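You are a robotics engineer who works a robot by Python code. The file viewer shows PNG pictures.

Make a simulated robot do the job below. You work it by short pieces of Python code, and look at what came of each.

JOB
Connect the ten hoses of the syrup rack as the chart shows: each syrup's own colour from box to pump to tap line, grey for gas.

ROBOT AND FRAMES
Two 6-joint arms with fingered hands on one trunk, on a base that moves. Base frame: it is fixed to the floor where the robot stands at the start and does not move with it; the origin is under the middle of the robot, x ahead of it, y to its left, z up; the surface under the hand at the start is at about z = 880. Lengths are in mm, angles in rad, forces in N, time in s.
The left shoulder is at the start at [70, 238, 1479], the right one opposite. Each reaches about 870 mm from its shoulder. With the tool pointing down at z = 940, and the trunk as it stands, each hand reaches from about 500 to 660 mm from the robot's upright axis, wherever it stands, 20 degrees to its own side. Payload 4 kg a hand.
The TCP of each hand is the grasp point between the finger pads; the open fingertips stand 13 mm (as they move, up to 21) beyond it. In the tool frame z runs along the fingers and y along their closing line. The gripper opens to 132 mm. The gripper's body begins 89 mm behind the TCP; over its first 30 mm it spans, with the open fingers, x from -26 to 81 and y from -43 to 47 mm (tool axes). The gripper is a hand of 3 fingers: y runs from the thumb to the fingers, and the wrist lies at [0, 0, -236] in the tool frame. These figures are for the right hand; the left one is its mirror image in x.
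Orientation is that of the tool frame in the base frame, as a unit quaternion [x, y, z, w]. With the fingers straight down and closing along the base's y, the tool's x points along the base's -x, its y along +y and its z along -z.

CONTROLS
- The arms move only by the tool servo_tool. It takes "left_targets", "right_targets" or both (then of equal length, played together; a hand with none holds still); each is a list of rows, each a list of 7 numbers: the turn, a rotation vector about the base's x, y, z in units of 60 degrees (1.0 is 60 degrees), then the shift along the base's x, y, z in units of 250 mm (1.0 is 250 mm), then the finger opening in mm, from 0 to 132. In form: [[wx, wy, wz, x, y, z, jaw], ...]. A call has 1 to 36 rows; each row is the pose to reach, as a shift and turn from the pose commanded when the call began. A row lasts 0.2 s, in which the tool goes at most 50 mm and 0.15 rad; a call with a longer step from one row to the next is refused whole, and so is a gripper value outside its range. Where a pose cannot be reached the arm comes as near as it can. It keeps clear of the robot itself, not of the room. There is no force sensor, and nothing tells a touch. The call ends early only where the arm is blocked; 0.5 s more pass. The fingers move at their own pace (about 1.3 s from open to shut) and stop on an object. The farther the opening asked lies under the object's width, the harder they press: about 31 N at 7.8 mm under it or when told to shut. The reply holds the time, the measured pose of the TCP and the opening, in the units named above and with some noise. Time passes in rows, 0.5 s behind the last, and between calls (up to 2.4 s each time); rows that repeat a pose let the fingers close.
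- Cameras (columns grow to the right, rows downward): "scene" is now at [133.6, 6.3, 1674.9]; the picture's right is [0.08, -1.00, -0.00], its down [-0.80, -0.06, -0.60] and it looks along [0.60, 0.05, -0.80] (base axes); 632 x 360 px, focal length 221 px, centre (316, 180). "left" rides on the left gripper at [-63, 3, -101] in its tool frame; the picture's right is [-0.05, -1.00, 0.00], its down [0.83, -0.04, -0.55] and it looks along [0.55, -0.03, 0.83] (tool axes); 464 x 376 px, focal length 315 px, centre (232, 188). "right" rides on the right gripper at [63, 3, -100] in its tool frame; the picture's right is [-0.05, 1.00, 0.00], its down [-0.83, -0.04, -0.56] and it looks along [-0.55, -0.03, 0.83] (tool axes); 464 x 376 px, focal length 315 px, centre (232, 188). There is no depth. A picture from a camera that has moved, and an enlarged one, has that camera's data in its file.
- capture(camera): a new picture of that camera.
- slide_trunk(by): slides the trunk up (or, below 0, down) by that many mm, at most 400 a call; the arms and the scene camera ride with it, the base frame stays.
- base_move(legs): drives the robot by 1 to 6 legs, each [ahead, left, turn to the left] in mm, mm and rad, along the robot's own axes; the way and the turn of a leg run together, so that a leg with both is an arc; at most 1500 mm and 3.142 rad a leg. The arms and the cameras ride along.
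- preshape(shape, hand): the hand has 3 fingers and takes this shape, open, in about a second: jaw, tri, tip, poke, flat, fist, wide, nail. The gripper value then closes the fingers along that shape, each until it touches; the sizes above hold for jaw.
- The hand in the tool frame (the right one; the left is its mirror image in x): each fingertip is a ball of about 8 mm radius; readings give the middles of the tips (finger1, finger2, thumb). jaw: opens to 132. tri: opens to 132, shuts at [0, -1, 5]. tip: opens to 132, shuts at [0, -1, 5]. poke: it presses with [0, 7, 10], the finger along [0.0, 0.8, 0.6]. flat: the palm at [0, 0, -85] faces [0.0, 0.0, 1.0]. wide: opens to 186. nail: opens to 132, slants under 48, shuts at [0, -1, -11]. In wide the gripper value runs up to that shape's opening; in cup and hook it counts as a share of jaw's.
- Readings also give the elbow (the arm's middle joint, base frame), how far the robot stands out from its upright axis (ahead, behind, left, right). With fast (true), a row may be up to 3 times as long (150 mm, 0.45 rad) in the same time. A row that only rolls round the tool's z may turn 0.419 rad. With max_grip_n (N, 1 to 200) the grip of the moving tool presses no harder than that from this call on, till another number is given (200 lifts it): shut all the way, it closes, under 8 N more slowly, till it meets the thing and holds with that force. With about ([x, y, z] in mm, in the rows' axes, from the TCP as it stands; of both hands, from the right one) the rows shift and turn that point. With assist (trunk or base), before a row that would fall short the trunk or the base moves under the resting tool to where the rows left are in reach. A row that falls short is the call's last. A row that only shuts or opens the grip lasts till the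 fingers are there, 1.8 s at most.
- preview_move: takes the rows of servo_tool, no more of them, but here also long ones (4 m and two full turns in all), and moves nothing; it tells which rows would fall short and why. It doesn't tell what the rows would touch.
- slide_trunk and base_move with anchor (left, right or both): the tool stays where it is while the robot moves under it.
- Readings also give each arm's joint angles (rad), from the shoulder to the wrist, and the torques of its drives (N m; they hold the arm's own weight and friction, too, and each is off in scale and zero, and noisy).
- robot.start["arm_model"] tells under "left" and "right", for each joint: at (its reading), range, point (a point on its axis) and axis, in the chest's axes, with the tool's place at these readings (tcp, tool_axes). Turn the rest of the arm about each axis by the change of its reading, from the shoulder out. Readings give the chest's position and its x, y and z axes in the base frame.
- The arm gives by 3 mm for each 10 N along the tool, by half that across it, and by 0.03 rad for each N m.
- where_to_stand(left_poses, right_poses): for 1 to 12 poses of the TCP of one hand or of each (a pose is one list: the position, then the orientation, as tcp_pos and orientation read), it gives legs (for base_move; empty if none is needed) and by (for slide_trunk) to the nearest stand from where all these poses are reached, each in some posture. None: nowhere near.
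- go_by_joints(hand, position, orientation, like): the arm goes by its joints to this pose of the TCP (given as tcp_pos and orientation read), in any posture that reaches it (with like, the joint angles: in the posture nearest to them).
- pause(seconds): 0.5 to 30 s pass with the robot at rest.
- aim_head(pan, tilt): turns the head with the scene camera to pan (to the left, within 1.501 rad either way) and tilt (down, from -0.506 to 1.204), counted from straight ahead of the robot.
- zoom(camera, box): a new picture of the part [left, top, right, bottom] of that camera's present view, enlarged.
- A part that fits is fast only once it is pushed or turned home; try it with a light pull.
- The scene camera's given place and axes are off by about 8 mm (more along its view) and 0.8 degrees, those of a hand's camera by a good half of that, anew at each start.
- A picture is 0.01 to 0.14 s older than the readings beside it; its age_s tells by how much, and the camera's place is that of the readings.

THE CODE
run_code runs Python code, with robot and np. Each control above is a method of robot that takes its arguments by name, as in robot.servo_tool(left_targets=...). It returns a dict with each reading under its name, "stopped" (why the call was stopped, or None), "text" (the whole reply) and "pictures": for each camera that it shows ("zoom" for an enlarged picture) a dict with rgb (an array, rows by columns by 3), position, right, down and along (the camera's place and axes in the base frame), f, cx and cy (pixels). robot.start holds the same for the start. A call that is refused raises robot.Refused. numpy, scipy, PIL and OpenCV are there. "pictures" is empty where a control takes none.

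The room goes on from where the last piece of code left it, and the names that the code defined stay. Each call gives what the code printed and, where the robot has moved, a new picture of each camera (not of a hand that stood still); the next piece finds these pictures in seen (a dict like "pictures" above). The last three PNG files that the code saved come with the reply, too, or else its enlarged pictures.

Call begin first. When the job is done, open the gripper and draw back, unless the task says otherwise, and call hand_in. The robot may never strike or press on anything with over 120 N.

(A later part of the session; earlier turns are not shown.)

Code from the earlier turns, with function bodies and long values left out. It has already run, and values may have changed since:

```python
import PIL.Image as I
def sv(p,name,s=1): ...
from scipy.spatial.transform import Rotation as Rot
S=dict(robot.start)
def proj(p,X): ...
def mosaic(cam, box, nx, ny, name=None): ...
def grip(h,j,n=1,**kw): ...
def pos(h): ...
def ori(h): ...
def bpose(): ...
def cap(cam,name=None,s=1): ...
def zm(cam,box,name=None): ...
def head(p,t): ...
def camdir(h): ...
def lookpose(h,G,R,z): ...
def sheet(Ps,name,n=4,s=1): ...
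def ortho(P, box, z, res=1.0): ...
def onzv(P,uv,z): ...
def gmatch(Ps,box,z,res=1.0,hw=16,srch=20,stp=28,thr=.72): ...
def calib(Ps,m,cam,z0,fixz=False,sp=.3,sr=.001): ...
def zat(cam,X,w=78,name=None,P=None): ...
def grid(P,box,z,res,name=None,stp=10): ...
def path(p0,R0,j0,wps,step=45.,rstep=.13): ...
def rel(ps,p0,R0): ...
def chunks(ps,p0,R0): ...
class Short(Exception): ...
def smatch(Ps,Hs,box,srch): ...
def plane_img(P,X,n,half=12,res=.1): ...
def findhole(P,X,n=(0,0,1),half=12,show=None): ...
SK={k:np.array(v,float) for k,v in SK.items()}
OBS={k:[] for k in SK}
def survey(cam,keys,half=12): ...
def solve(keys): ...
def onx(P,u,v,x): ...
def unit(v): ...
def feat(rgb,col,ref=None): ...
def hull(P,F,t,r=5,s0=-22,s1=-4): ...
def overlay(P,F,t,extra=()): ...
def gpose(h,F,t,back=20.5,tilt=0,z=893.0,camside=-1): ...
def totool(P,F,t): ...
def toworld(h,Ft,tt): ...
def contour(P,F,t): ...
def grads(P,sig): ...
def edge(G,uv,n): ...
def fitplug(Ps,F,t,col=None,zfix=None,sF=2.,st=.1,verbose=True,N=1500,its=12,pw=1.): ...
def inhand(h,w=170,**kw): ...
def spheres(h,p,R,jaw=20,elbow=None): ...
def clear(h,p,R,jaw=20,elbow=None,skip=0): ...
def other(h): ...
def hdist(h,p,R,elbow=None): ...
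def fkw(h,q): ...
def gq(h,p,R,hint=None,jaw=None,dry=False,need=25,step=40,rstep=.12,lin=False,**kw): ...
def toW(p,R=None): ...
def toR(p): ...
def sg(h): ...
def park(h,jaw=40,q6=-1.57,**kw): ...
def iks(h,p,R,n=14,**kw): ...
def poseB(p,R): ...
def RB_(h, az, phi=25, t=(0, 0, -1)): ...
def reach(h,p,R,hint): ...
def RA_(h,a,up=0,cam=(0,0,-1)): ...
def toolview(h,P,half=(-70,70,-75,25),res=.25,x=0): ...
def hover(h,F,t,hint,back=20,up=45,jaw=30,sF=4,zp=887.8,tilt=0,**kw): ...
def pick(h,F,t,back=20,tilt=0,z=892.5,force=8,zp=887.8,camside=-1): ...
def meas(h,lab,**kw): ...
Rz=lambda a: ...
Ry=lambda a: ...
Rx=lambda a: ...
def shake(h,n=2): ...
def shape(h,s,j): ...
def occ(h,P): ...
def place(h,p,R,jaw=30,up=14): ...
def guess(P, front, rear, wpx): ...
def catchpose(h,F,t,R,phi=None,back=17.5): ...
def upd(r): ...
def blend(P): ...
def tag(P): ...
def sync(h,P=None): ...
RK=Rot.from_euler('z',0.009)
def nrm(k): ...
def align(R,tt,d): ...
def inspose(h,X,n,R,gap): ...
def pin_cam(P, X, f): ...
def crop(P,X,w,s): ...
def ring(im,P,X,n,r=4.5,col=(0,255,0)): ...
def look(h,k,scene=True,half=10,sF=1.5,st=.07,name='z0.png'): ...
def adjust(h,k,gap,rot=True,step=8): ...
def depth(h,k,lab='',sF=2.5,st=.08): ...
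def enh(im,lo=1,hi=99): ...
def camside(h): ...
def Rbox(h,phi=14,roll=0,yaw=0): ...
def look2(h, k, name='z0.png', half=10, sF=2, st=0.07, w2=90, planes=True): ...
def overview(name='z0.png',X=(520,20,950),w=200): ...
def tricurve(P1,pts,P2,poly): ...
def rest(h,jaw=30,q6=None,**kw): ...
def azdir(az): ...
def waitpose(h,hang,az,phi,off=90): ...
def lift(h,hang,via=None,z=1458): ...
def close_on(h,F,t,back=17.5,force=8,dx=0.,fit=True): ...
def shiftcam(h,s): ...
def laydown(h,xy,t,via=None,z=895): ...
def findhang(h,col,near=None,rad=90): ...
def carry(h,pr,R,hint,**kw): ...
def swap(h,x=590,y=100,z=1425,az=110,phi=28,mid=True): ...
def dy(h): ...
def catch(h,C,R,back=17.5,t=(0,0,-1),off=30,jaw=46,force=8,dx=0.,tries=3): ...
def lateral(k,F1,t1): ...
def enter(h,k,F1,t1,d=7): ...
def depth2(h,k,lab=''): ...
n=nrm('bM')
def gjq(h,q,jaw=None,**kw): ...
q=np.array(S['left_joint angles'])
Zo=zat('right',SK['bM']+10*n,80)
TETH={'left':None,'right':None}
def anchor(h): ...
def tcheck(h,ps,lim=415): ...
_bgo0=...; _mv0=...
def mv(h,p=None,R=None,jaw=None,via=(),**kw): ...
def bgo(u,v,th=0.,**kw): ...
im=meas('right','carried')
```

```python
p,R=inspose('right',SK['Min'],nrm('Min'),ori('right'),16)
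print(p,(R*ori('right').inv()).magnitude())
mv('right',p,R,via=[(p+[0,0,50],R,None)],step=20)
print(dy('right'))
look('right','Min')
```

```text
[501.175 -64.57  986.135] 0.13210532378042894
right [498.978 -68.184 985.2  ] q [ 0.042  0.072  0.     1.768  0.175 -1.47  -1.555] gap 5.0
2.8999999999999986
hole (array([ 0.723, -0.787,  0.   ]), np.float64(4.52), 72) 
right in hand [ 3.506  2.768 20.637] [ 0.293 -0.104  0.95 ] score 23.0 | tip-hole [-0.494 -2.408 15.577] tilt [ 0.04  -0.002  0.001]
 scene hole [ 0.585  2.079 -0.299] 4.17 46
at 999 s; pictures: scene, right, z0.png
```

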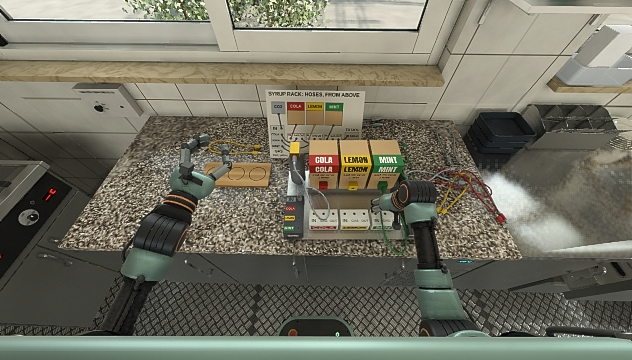

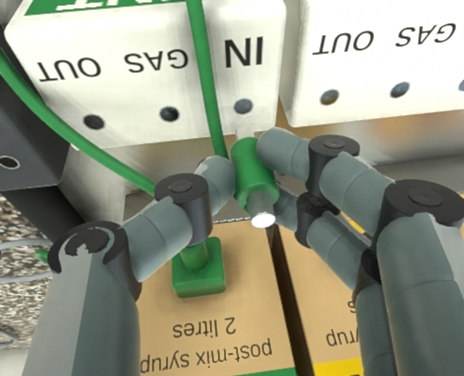

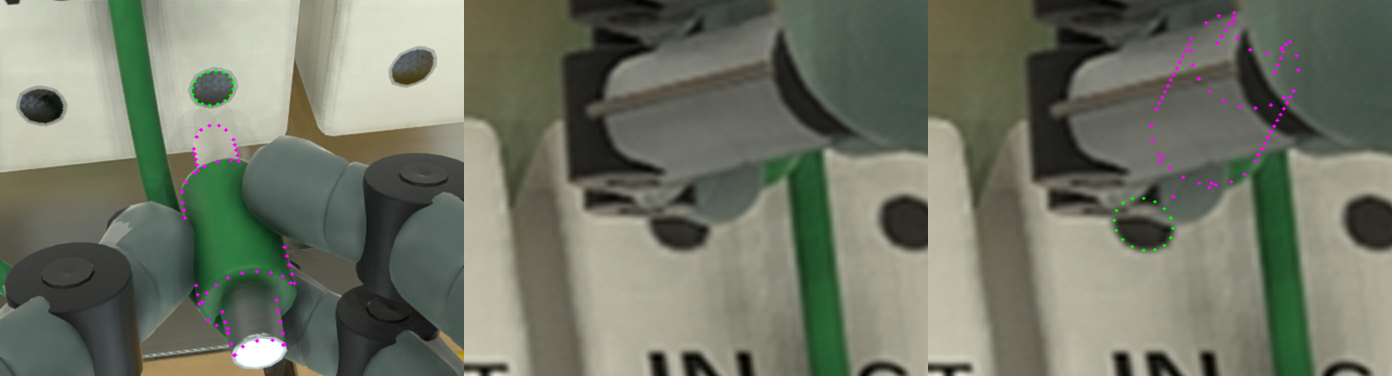

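```python
a=zm('right',[100,60,400,330]); b=zm('scene',[340,150,460,270])
sheet([a['rgb'],b['rgb']],'z0.png',2)
```

```text
Traceback (most recent call last):
  File "code128", line 2, in <module>
    sheet([a['rgb'],b['rgb']],'z0.png',2)
    ~~~~~^^^^^^^^^^^^^^^^^^^^^^^^^^^^^^^^
  File "code13", line 11, in sheet
    im=np.vstack([np.hstack(ims[i:i+n]) for i in range(0,len(ims),n)])
                  ~~~~~~~~~^^^^^^^^^^^^
ValueError: all the input array dimensions except for the concatenation axis must match exactly, but along dimension 0, the array at index 0 has size 376 and the array at index 1 has size 360
at 999 s; pictures: 1414_zoom.png, 1415_zoom.png
```

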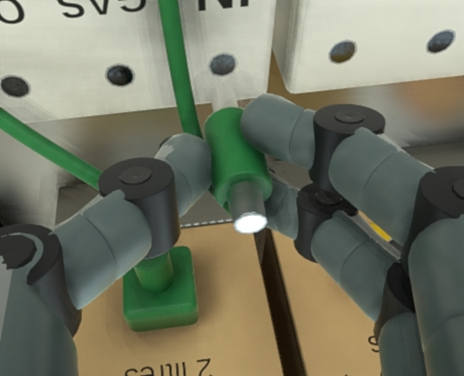

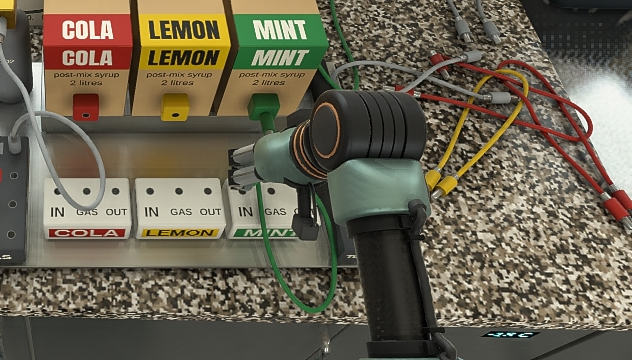

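```python
adjust('right','Min',8)
err,t1=look('right','Min',scene=False); print(dy('right'))
```

```text
hole (array([ 0.049, -0.138,  0.   ]), np.float64(4.51), 72) 
right in hand [ 3.785  2.715 20.294] [ 0.294 -0.104  0.95 ] score 22.7 | tip-hole [-0.062  1.27   8.408] tilt [-0.002  0.003  0.   ]
2.8999999999999986
at 1000 s; pictures: scene, right, z0.png
```

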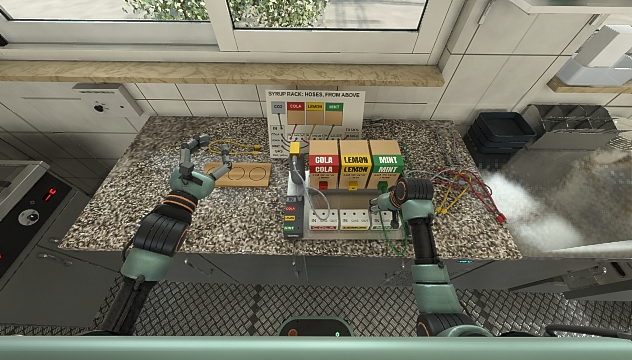

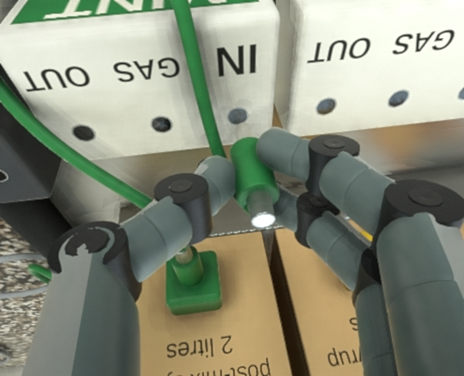

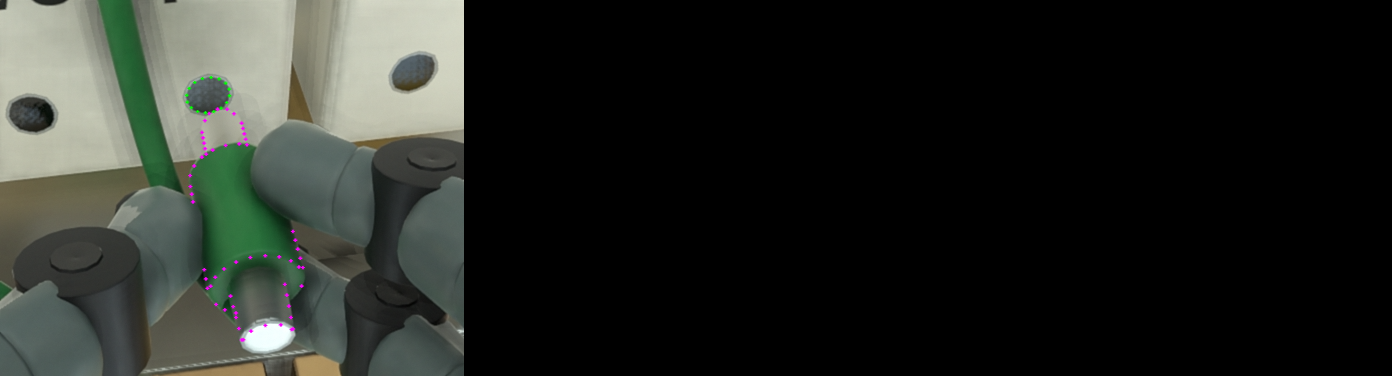

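```python
enter('right','Min',look.F,look.t,7)
im=depth('right','Min','entered'); sheet([im],'z0.png',1); print(dy('right'),S['right_joint torques'])
```

```text
entered front face above socket 10.1 lateral [ 0.603 -0.22   0.   ] tilt [-0.001 -0.004  0.   ] in hand [ 3.312  2.761 20.549] score 24.8 4.9 [[12.1, 12.7, 5.1], [-11.5, 9.8, 5.2], [-0.1, -10.4, 3.7]] tcp [501.724 -65.082 964.005]
2.8999999999999986 [6.96, 0.72, 0.46, 4.77, -0.17, -0.01, -0.04]
at 1002 s; pictures: scene, right, z0.png
```

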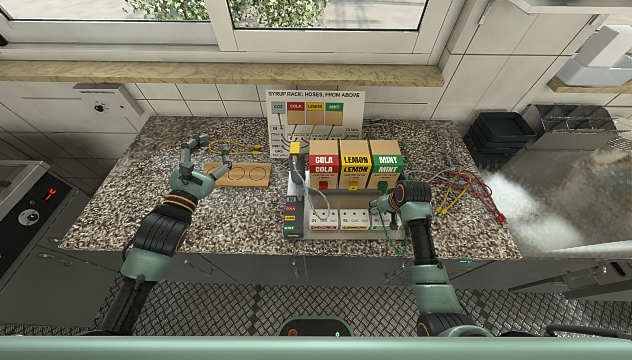

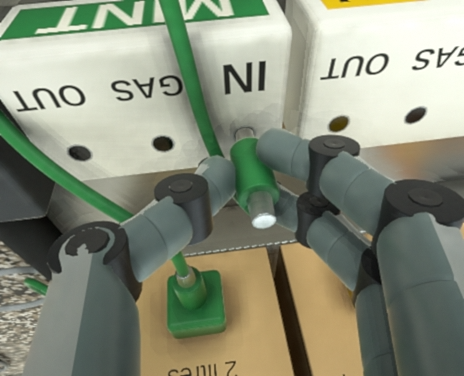

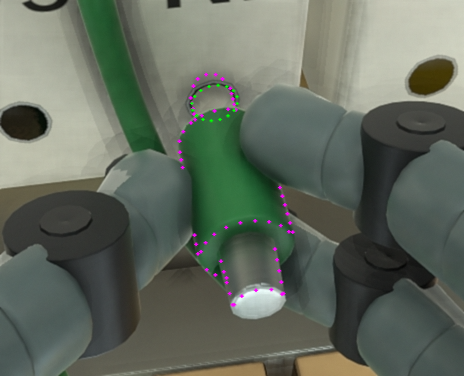

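```python
h='right';k='Min';n=nrm(k)
grip(h,0,1,max_grip_n=18); print(dy(h))
p0=pos(h).copy(); ims=[]
for d in (9,14):
    mv(h,p0-n*d,step=3,quiet=True); ims.append(depth(h,k,'push %d'%d)); print(dy(h),S['right_joint torques'])
sheet(ims,'z0.png',2)
```

```text
3.6999999999999993
push 9 front face above socket 5.0 lateral [ 1.6   -0.464  0.   ] tilt [ 0.005 -0.022  0.   ] in hand [ 3.239  3.468 19.578] score 19.1 5.7 [[12.1, 12.7, 5.1], [-11.6, 9.0, 5.5], [0.4, -9.2, 2.4]] tcp [502.869 -65.901 957.87 ]
3.6999999999999993 [3.96, 1.58, 0.44, 3.31, -0.26, -0.32, -0.03]
push 14 front face above socket 2.8 lateral [1.454 0.405 0.   ] tilt [-0.009 -0.022  0.   ] in hand [ 3.341  3.836 19.184] score 19.6 6.1 [[12.1, 12.7, 5.1], [-12.5, 8.9, 3.5], [0.4, -9.2, 2.4]] tcp [502.808 -65.365 955.236]
3.799999999999999 [0.31, 0.61, 0.44, -0.25, -0.44, -0.9, -0.07]
at 1004 s; pictures: scene, right, z0.png
```

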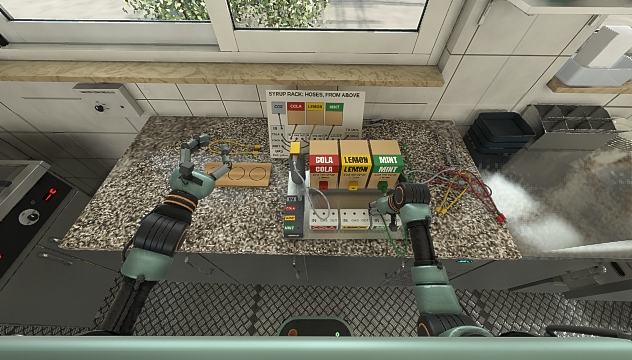

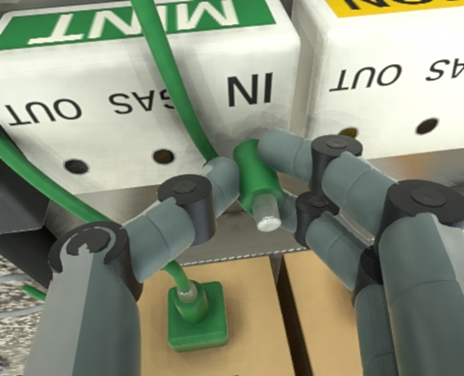

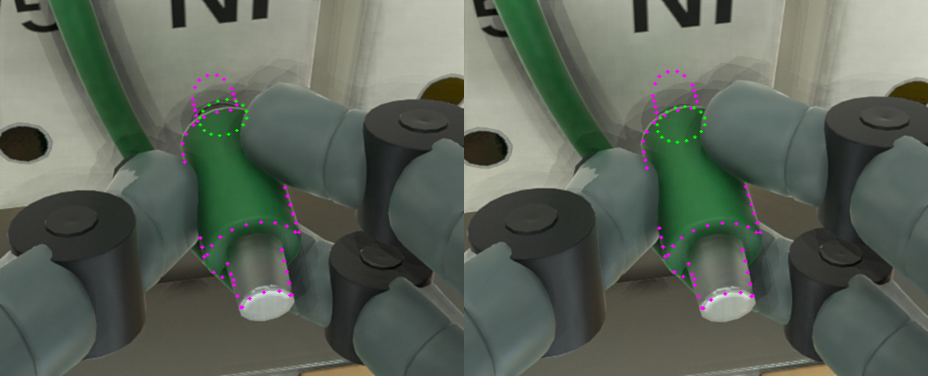

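```python
ims=[]
for d in (18,):
    mv(h,pos(h)-n*4,step=2,quiet=True); ims.append(depth(h,k,'push %d'%d)); print(dy(h),S['right_joint torques'])
sheet(ims,'z0.png',2)
```

```text
push 18 front face above socket 1.4 lateral [0.717 0.224 0.   ] tilt [ 0.001 -0.028  0.   ] in hand [ 3.801  3.834 18.189] score 19.3 7.2 [[12.0, 14.1, 5.0], [-12.4, 10.0, 5.9], [-0.2, -8.1, 2.6]] tcp [502.747 -65.452 953.067]
4.1 [-0.66, 0.33, 0.49, -1.59, -0.46, -1.19, -0.04]
at 1005 s; pictures: scene, z0.png
```

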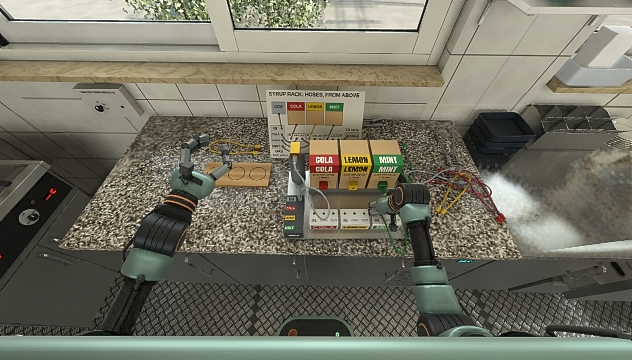

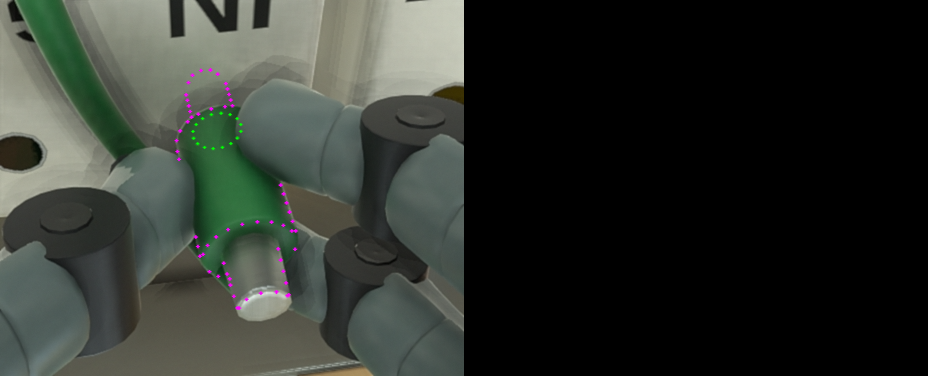

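```python
ims=[]
mv(h,pos(h)-n*3,step=2,quiet=True); ims.append(depth(h,k,'push more')); print(dy(h),S['right_joint torques'])
mv(h,pos(h)+n*6,step=3,quiet=True); ims.append(depth(h,k,'unload')); print(dy(h),S['right_joint torques'])
sheet(ims,'z0.png',2)
```

```text
push more front face above socket 1.3 lateral [ 1.502 -0.173  0.   ] tilt [ 0.001 -0.033  0.001] in hand [ 3.896  4.032 17.92 ] score 19.5 7.2 [[12.0, 14.1, 5.0], [-12.4, 10.0, 5.9], [-0.2, -8.1, 2.6]] tcp [503.685 -65.961 952.708]
4.1 [-2.47, 0.41, 0.49, -3.42, -0.3, -1.26, -0.03]
unload front face above socket 0.8 lateral [1.215 0.503 0.   ] tilt [-0.015 -0.017  0.   ] in hand [ 3.894  4.468 18.809] score 19.7 7.2 [[12.0, 14.1, 5.0], [-12.4, 10.0, 5.9], [-0.2, -8.1, 2.6]] tcp [503.249 -65.848 953.023]
4.1 [0.97, 1.04, 0.44, 0.74, -0.27, -0.95, 0.05]
at 1006 s; pictures: scene, z0.png
```

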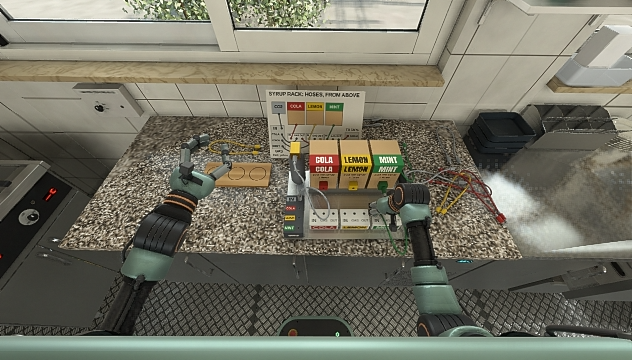

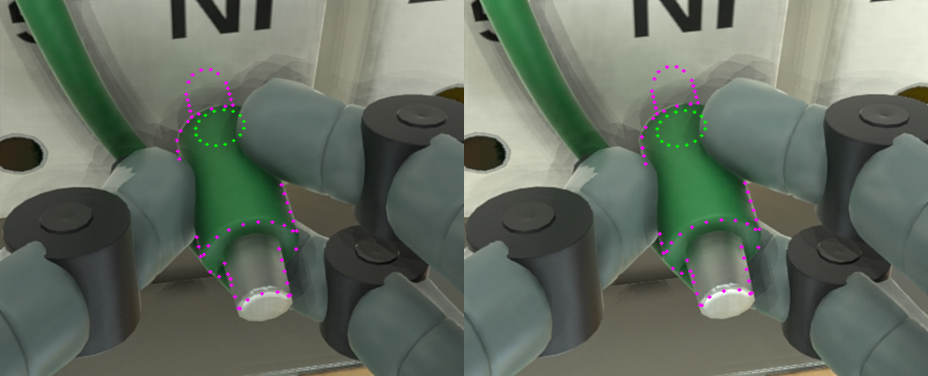

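```python
ims=[]
for d in (6,3):
    mv(h,pos(h)+n*d,step=3,quiet=True); ims.append(depth(h,k,'pull')); print(dy(h),S['right_joint torques'])
sheet(ims,'z0.png',2)
```

```text
pull front face above socket 1.3 lateral [0.776 0.163 0.   ] tilt [-0.01  -0.012  0.   ] in hand [ 3.67   4.447 19.493] score 19.8 6.8 [[12.0, 14.1, 5.0], [-12.4, 10.0, 5.9], [-0.2, -8.1, 2.6]] tcp [502.529 -66.27  954.085]
4.1 [4.24, 2.57, 0.52, 4.32, -0.44, -0.8, 0.04]
pull front face above socket 1.3 lateral [1.274 0.815 0.   ] tilt [-0.009 -0.012  0.   ] in hand [ 3.529  4.443 19.989] score 18.6 6.4 [[12.0, 14.1, 5.0], [-12.4, 10.0, 5.9], [-0.2, -8.1, 2.6]] tcp [502.776 -65.699 954.48 ]
4.1 [5.82, 2.75, 0.5, 5.89, -0.56, -0.63, 0.02]
at 1007 s; pictures: scene, z0.png
```

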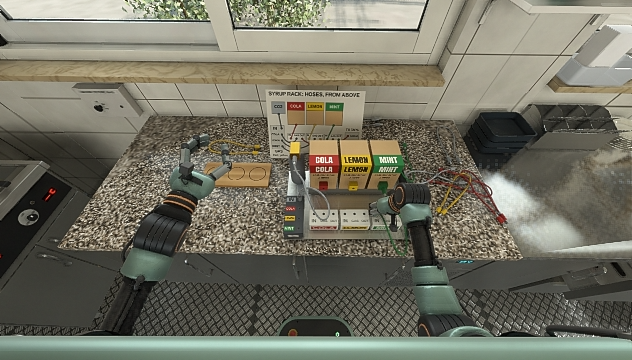

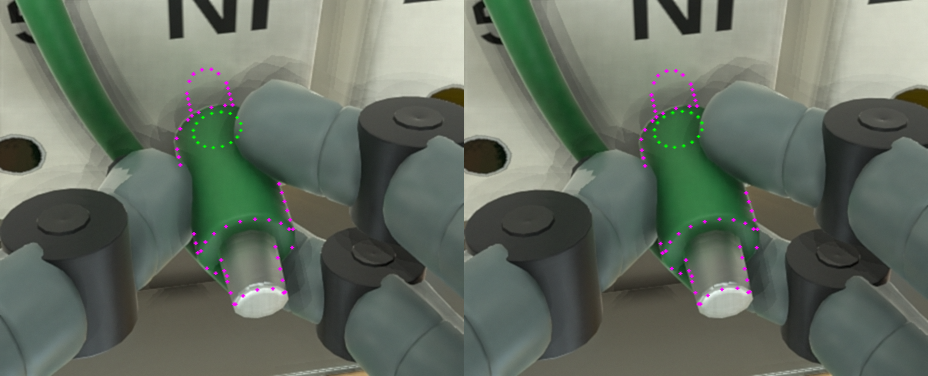

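```python
ims=[]
mv(h,pos(h)+n*4,step=3,quiet=True); ims.append(depth(h,k,'pull')); print(dy(h),S['right_joint torques'])
mv(h,pos(h)-n*3,step=3,quiet=True)
grip(h,30,2); TETH['right']=None
print(S['right_finger_gap'],S['right_fingertips'])
ims.append(zat(h,SK[k]+[0,0,20],200)['rgb'])
sheet(ims,'z0.png',2)
```

```text
pull front face above socket 0.6 lateral [1.663 0.326 0.   ] tilt [-0.008 -0.006  0.   ] in hand [ 3.365  4.552 20.959] score 18.5 6.5 [[12.0, 14.1, 5.0], [-12.4, 10.0, 5.9], [-0.2, -8.1, 2.6]] tcp [502.827 -66.361 954.702]
4.1 [8.06, 2.97, 0.42, 8.08, -0.34, -0.55, 0.01]
33.0 [[12.8, 23.5, 5.4], [-11.4, 22.6, 4.6], [-0.3, -25.2, 3.0]]
at 1010 s; pictures: scene, right, z0.png
```

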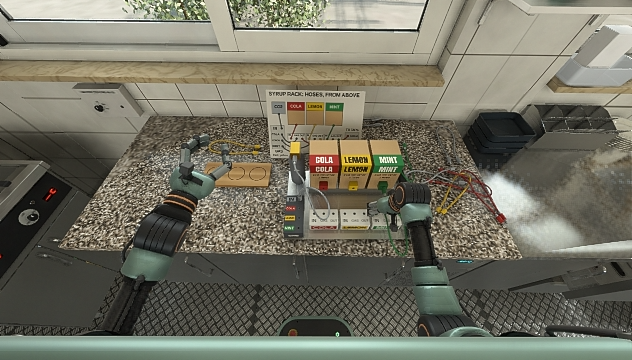

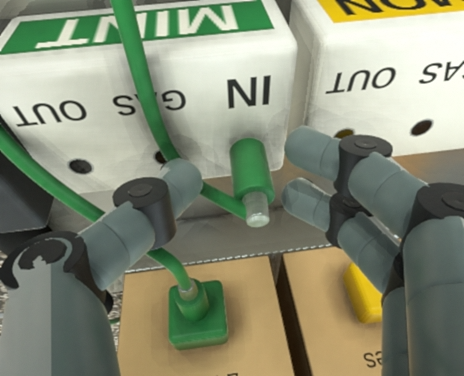

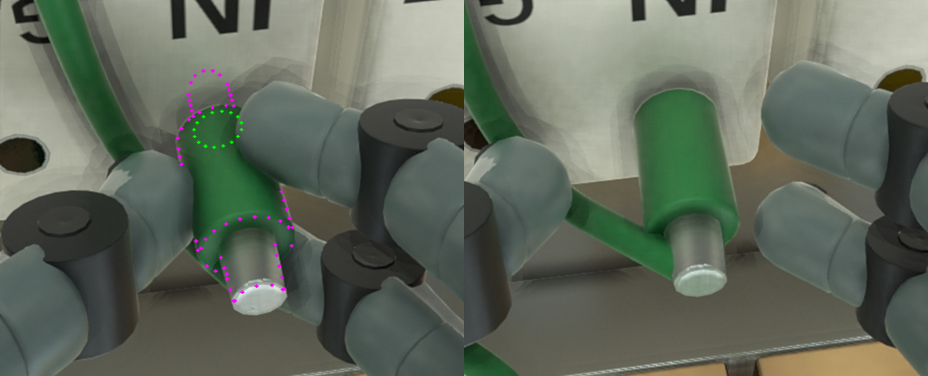

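```python
mv(h,pos(h)+[-10,0,55],step=15,quiet=True)
a=cap('right')['rgb']
mv(h,pos(h)+[-40,0,60],step=25)
b=cap('right')['rgb']
sheet([a,b],'z0.png',2)
zm('scene',[270,140,450,270])
```

```text
right [ 449.46   -65.413 1070.9  ] q [-0.003  0.106  0.     2.11   0.215 -1.796 -1.477] gap 30.4
at 1012 s; pictures: scene, right, z0.png
```

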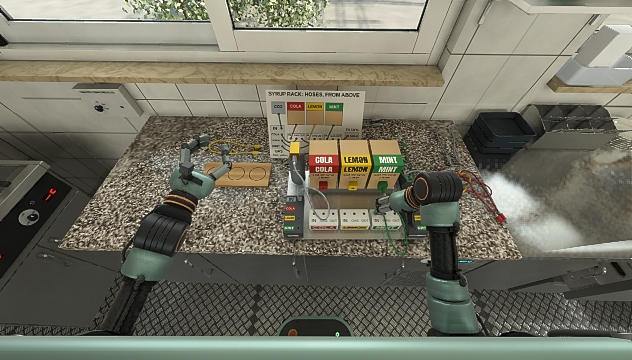

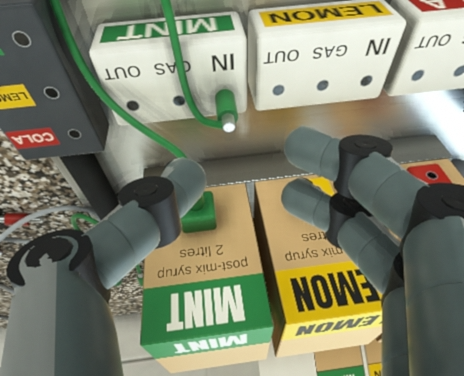

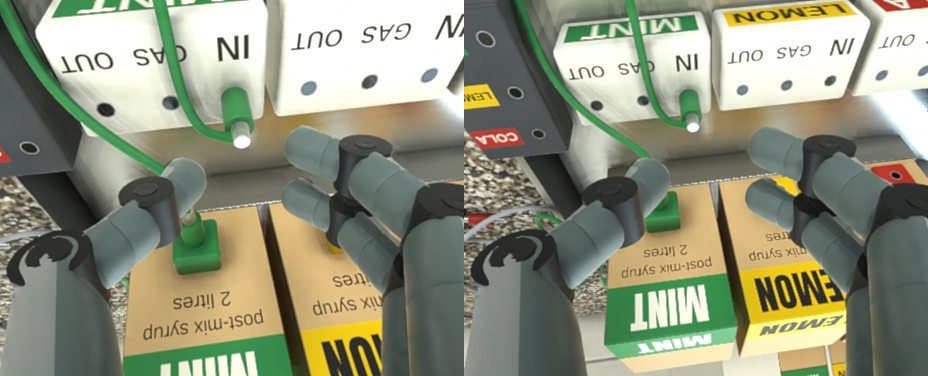

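```python
h='right'
ks=['Lin','Lgas','Lout','Mgas','Mout','tC','tL','tM']
sh=survey('right',ks)
mv(h,pos(h)+[20,-110,10],step=30)
sh+=survey('right',ks)
mv(h,pos(h)+[-20,-80,-10],RB_(h,-150,20),step=30)
sh+=survey('right',ks)
sheet(sh,'z0.png',6,.8)
for k in ks:
    print(k,len(OBS[k]),[np.round(o[2],1) for o in OBS[k]])
```

```text
Lin [503.369  55.938 933.7  ] 4.46 72
Lgas [503.607  19.737 933.7  ] 4.47 72
Lout [503.804 -16.428 933.7  ] 4.49 72
Mgas [504.268 -95.829 933.7  ] 4.45 72
Mout [ 504.497 -132.001  933.7  ] 4.44 72
tC [ 530.522 -188.555  928.   ] 4.38 72
tL [ 490.139 -188.756  928.   ] 4.39 72
tM [ 449.822 -189.012  928.   ] 4.44 72
right [ 468.728 -175.574 1080.6  ] q [ 0.016  0.623  0.     1.986  0.702 -1.604 -1.314] gap 30.4
Lout [503.828 -15.561 933.7  ] 4.44 72
Mgas [504.345 -94.879 933.7  ] 4.47 72
Mout [ 504.566 -131.023  933.7  ] 4.45 48
tC [ 530.544 -187.106  928.   ] 4.48 71
tL [ 490.212 -187.373  928.   ] 4.46 72
right [ 449.193 -256.971 1068.8  ] q [-0.169  1.035  0.     1.855  1.11  -1.211 -1.871] gap 30.4
Mgas [514.869 -95.896 933.7  ] 10.89 20
Mout [ 504.5   -131.062  933.7  ] 4.46 26
tC [ 530.764 -186.947  928.   ] 4.41 72
tL [ 490.216 -187.218  928.   ] 4.46 72
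tM [ 449.712 -187.417  928.   ] 4.45 72
Lin 2 [array([502.9,  52.5, 933. ]), array([503.4,  55.9, 933.7])]
Lgas 1 [array([503.6,  19.7, 933.7])]
Lout 2 [array([503.8, -16.4, 933.7]), array([503.8, -15.6, 933.7])]
Mgas 2 [array([504.3, -95.8, 933.7]), array([504.3, -94.9, 933.7])]
Mout 2 [array([ 504.5, -132. ,  933.7]), array([ 504.6, -131. ,  933.7])]
tC 3 [array([ 530.5, -188.6,  928. ]), array([ 530.5, -187.1,  928. ]), array([ 530.8, -186.9,  928. ])]
tL 3 [array([ 490.1, -188.8,  928. ]), array([ 490.2, -187.4,  928. ]), array([ 490.2, -187.2,  928. ])]
tM 2 [array([ 449.8, -189. ,  928. ]), array([ 449.7, -187.4,  928. ])]
at 1015 s; pictures: scene, right, z0.png
```

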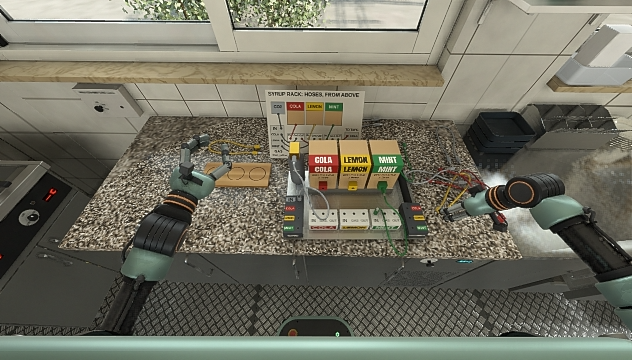

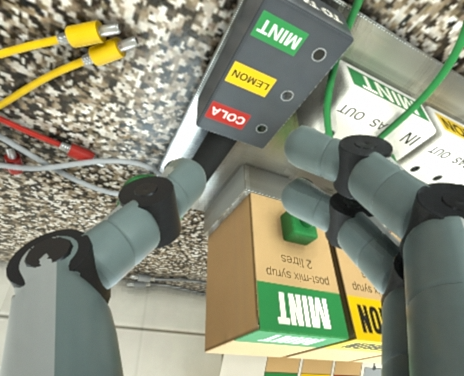

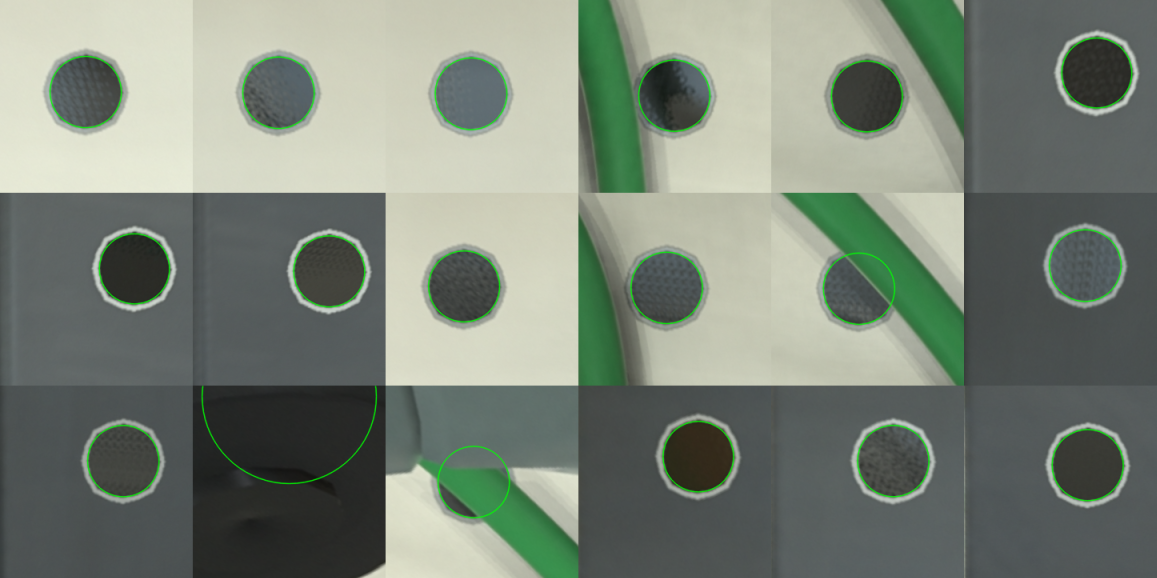

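```python
SK['tC']=np.array([530.4,-187.3,928.5]);SK['tL']=np.array([490.1,-187.5,928.5]);SK['tM']=np.array([449.7,-187.7,928.5])
SK['Lin']=np.array([503.4,56.2,933.7]);SK['Lgas']=np.array([503.6,20.0,933.7]);SK['Lout']=np.array([503.8,-16.1,933.7]);SK['Mgas']=np.array([504.3,-95.4,933.7]);SK['Mout']=np.array([504.5,-131.5,933.7]);SK['Min']=np.array([504.1,-59.3,933.7])
mv('right',pos('right')+[0,0,60],quiet=True)
rest('right',quiet=True)
bgo(40,-430,0)
print(bpose(),S.get('head'),S['chest position'])
P=cap('scene')
u0,v0=proj(P,[1100,-130,880]);u1,v1=proj(P,[400,-640,880]);print(u0,v0,u1,v1)
M=mosaic('scene',[200,110,420,250],3,3)
grid(M,[420,1110,-640,-130],884,.62,'z0.png',50)
```

```text
base [  40.917 -426.412    0.012] 
[  40.917 -426.412    0.012] None [111.6, -410.3, 1481.1]
262.63000202352947 125.59217356395612 375.96744470625777 260.0384127697792
at 1023 s; pictures: scene, right, left, z0.png
```

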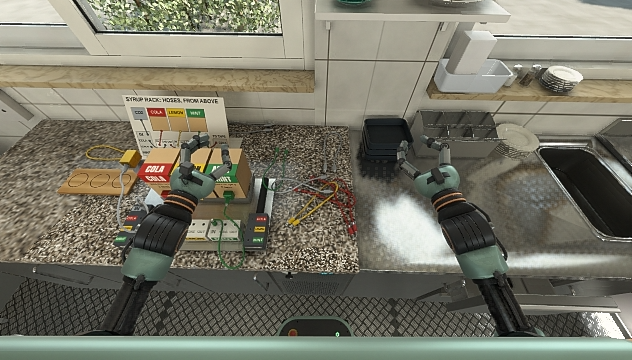

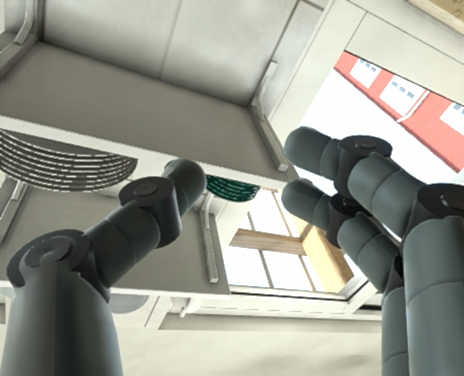

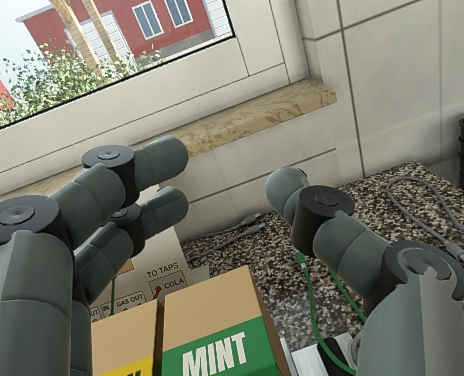

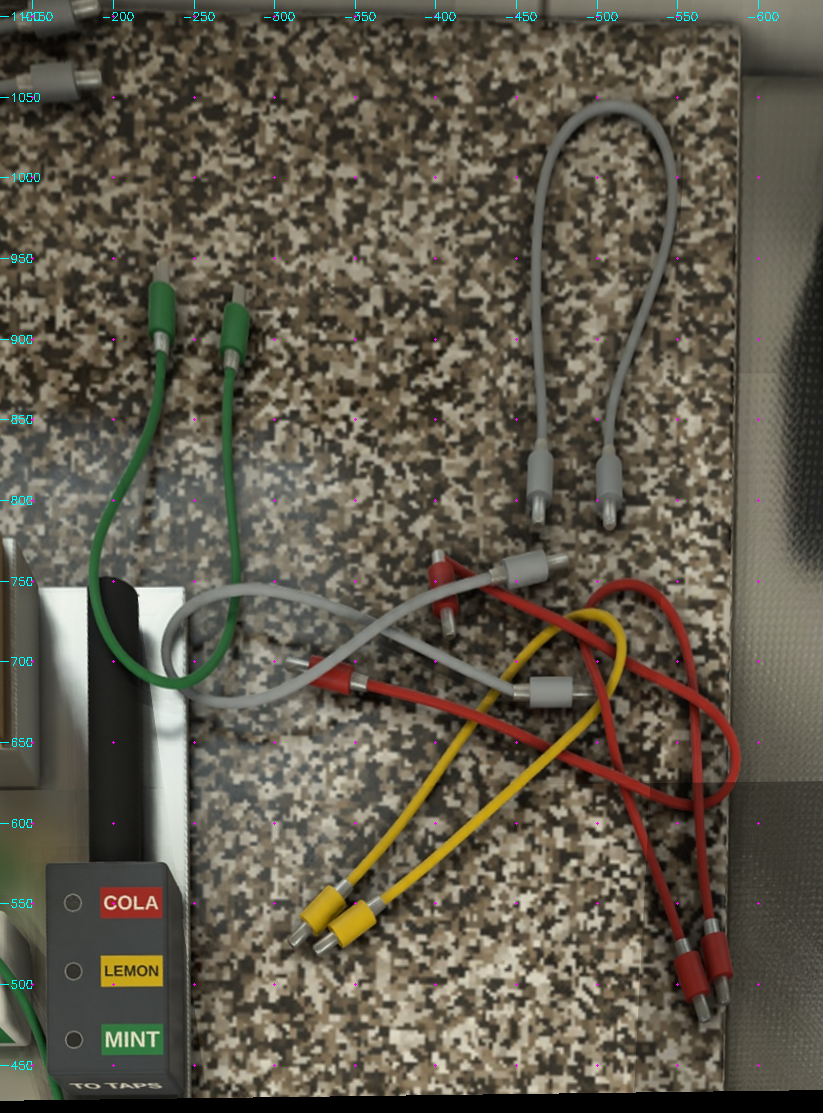

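```python
bgo(30,-545,0)
h='left'
FA=np.array([536,-320,887.8]); tA=unit([-.72,.69,0]); FB=np.array([529,-337,887.8]); tB=unit([-.52,.85,0])
P=cap('scene'); Z=zat('scene',FA,105,P=P)
FA,tA=fitplug([Z],FA,tA,zfix=887.8,sF=4,st=.12); FB,tB=fitplug([Z],FB,tB,zfix=887.8,sF=4,st=.12)
park('left',jaw=30,q6=.6,quiet=True)
FA,tA,im=hover(h,FA,tA,[.3,0,0,1.3,0,-1.5,.7],jaw=24,lin=True)
sheet([im],'z0.png',1)
```

```text
base [  30.561 -550.091    0.   ] 
plug F [ 534.179 -320.857  887.717] t [-0.718  0.696 -0.006] score 49.5
plug F [ 528.132 -337.58   887.751] t [-0.591  0.807 -0.005] score 58.6
left [ 549.471 -332.974  936.9  ] q [ 0.326 -0.056  0.     1.3   -0.054 -1.634  0.82 ] gap 26.7
plug F [ 535.409 -321.27   887.544] t [-0.731  0.682 -0.01 ] score 45.8
at 1030 s; pictures: scene, right, left, z0.png
```

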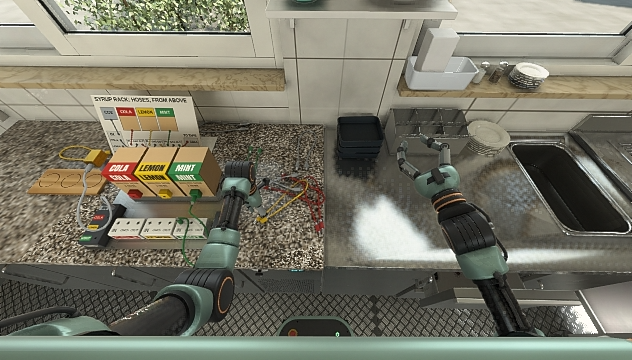

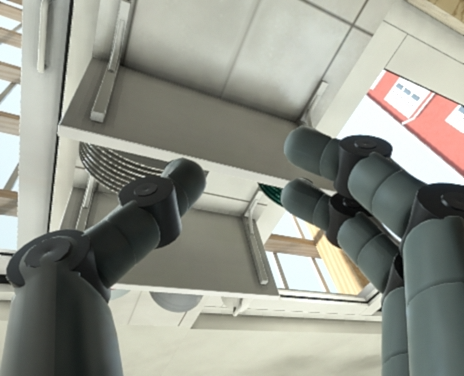

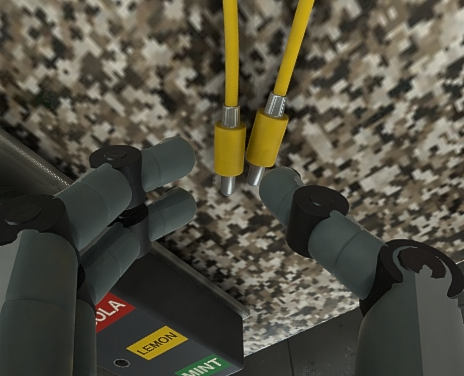

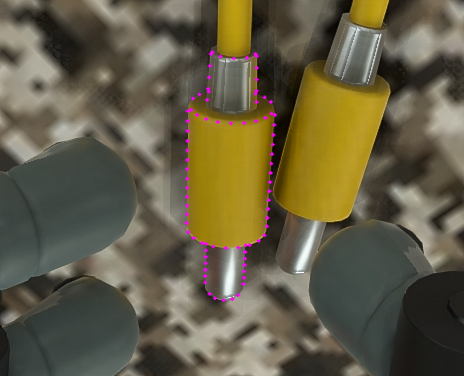

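```python
def pegpush(h,X,R,d,z=893.5,tipi=2,step=10):
    # put fingertip tipi at X (xy), go down, shift by d, lift
    tip=np.array(S[h+'_fingertips'][tipi],float); p=np.r_[X[:2],0]-R.apply(tip)*[1,1,0]; p[2]=z
    mv(h,p+[0,0,18],R,step=15,quiet=True); a=zat(h,np.r_[X[:2],888],220)['rgb']
    mv(h,p,R,step=6,quiet=True); b=zat(h,np.r_[X[:2],888],220)['rgb']; print('down',pos(h),p)
    mv(h,p+d,R,step=step,quiet=True); mv(h,p+d-unit(d)*3+[0,0,40],R,step=12,quiet=True)
    return [a,b,cap(h)['rgb']]
R=ori(h); lf=R.apply([0,1,0]); lf[2]=0; print(lf,S['left_fingertips'])
X=FA-39*tA-13.5*lf
ims=pegpush(h,X,R,lf*62); sheet(ims,'z0.png',3)
```

```text
[0.693 0.721 0.   ] [[-12.2, 19.9, 4.8], [12.3, 20.2, 5.7], [0.2, -22.0, 4.6]]
down [ 571.058 -339.711  894.7  ] [ 570.003 -341.881  893.5  ]
at 1036 s; pictures: scene, left, z0.png
```

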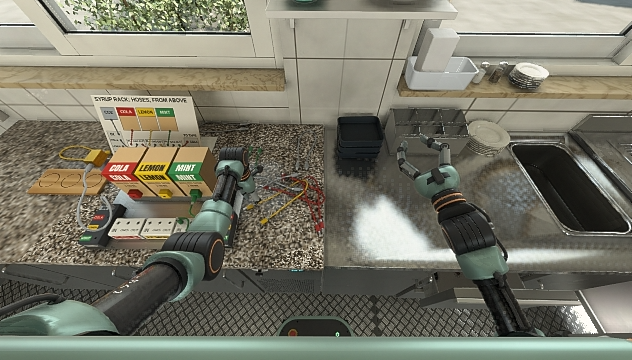

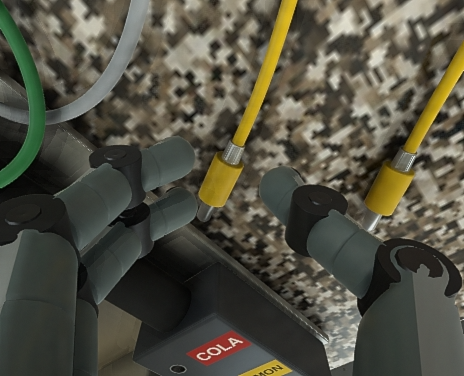

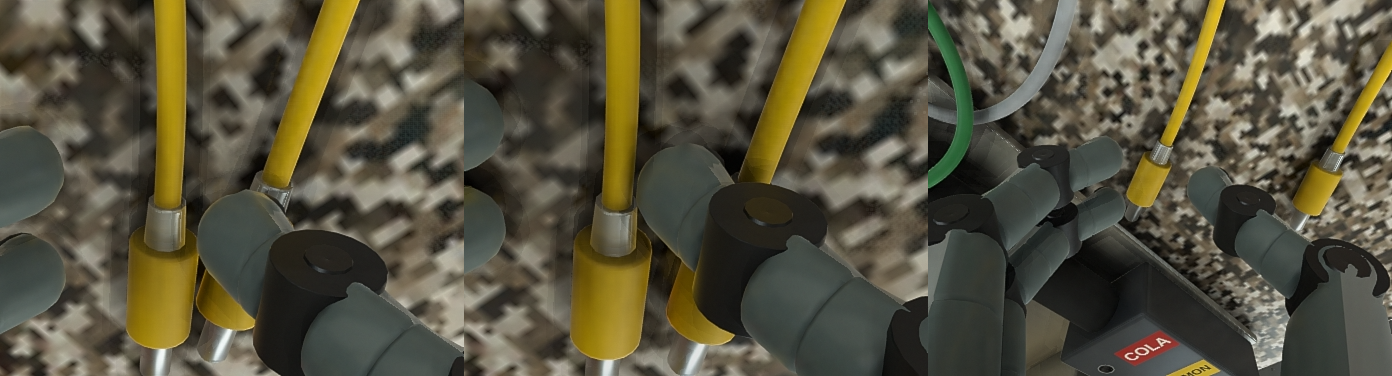

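```python
mv(h,pos(h)+[-20,-30,30],quiet=True)
hang=toW([585,-85,0]); print(hang)
if S['right_shape']!='jaw': shape('right','jaw',46)
p,R=waitpose('right',hang,-110,28,off=120)
gq('right',p,R,hint=[.3,0,0,1.4,.5,-1.5,-2.7],jaw=46,quiet=True)
shape(h,'nail',28)
FB,tB,im=hover(h,FB,tB,[.3,0,0,1.3,0,-1.5,.9],jaw=28,lin=True,up=35)
sheet([im],'z0.png',1)
```

```text
[ 615.512 -634.779    0.   ]
left [ 541.863 -355.531  927.2  ] q [ 0.3   -0.11   0.     1.297 -0.108 -1.599  0.667] gap 28.6
plug F [ 524.849 -338.304  887.68 ] t [-0.63   0.777 -0.009] score 46.0
at 1045 s; pictures: scene, right, left, z0.png
```

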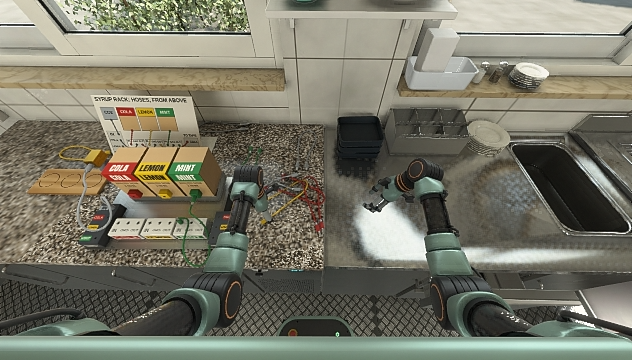

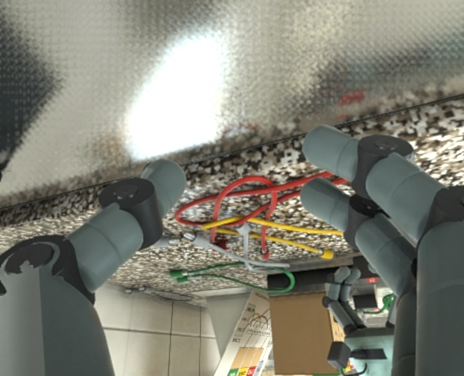

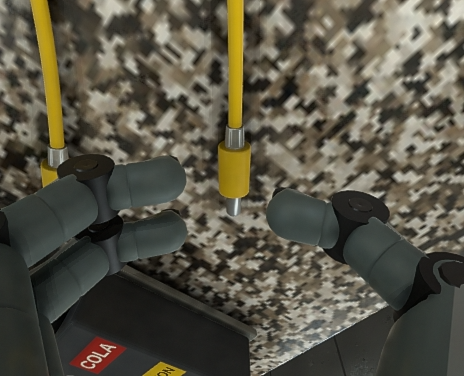

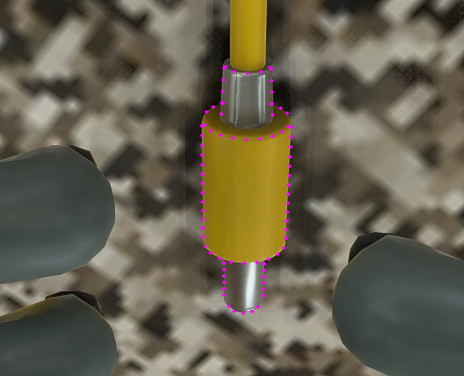

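```python
im=pick(h,FB,tB,z=877,back=20,force=5)
if S['left_finger_gap']>6:
    lift(h,hang)
    print(S['left_finger_gap'],S['left_fingertips'])
    C,P=findhang('right','yellow',hang,150)
sheet([im,cap('right')['rgb']],'z0.png',2)
overview('z1.png',(620,-500,1000),220);
```

```text
plug F [ 523.987 -338.307  888.18 ] t [-0.631  0.775  0.023] score 42.9
down [ 536.06  -352.82   877.191] want [ 536.617 -353.814  877.   ]
gap 10.3 [[-12.2, 11.2, -11.2], [12.7, 12.7, -11.1], [0.4, -15.8, -12.1]]
left [ 584.664 -634.247 1459.3  ] q [ 0.728 -0.262  0.     1.588  1.307 -1.576  2.876] gap 4.8
4.8 [[-11.3, 7.5, -11.1], [12.9, 10.3, -10.0], [-0.2, -12.7, -11.9]]
hang px 263 275 w 30.0 -> [ 588.743 -686.364 1006.575]
at 1060 s; pictures: scene, left, z0.png, z1.png
```

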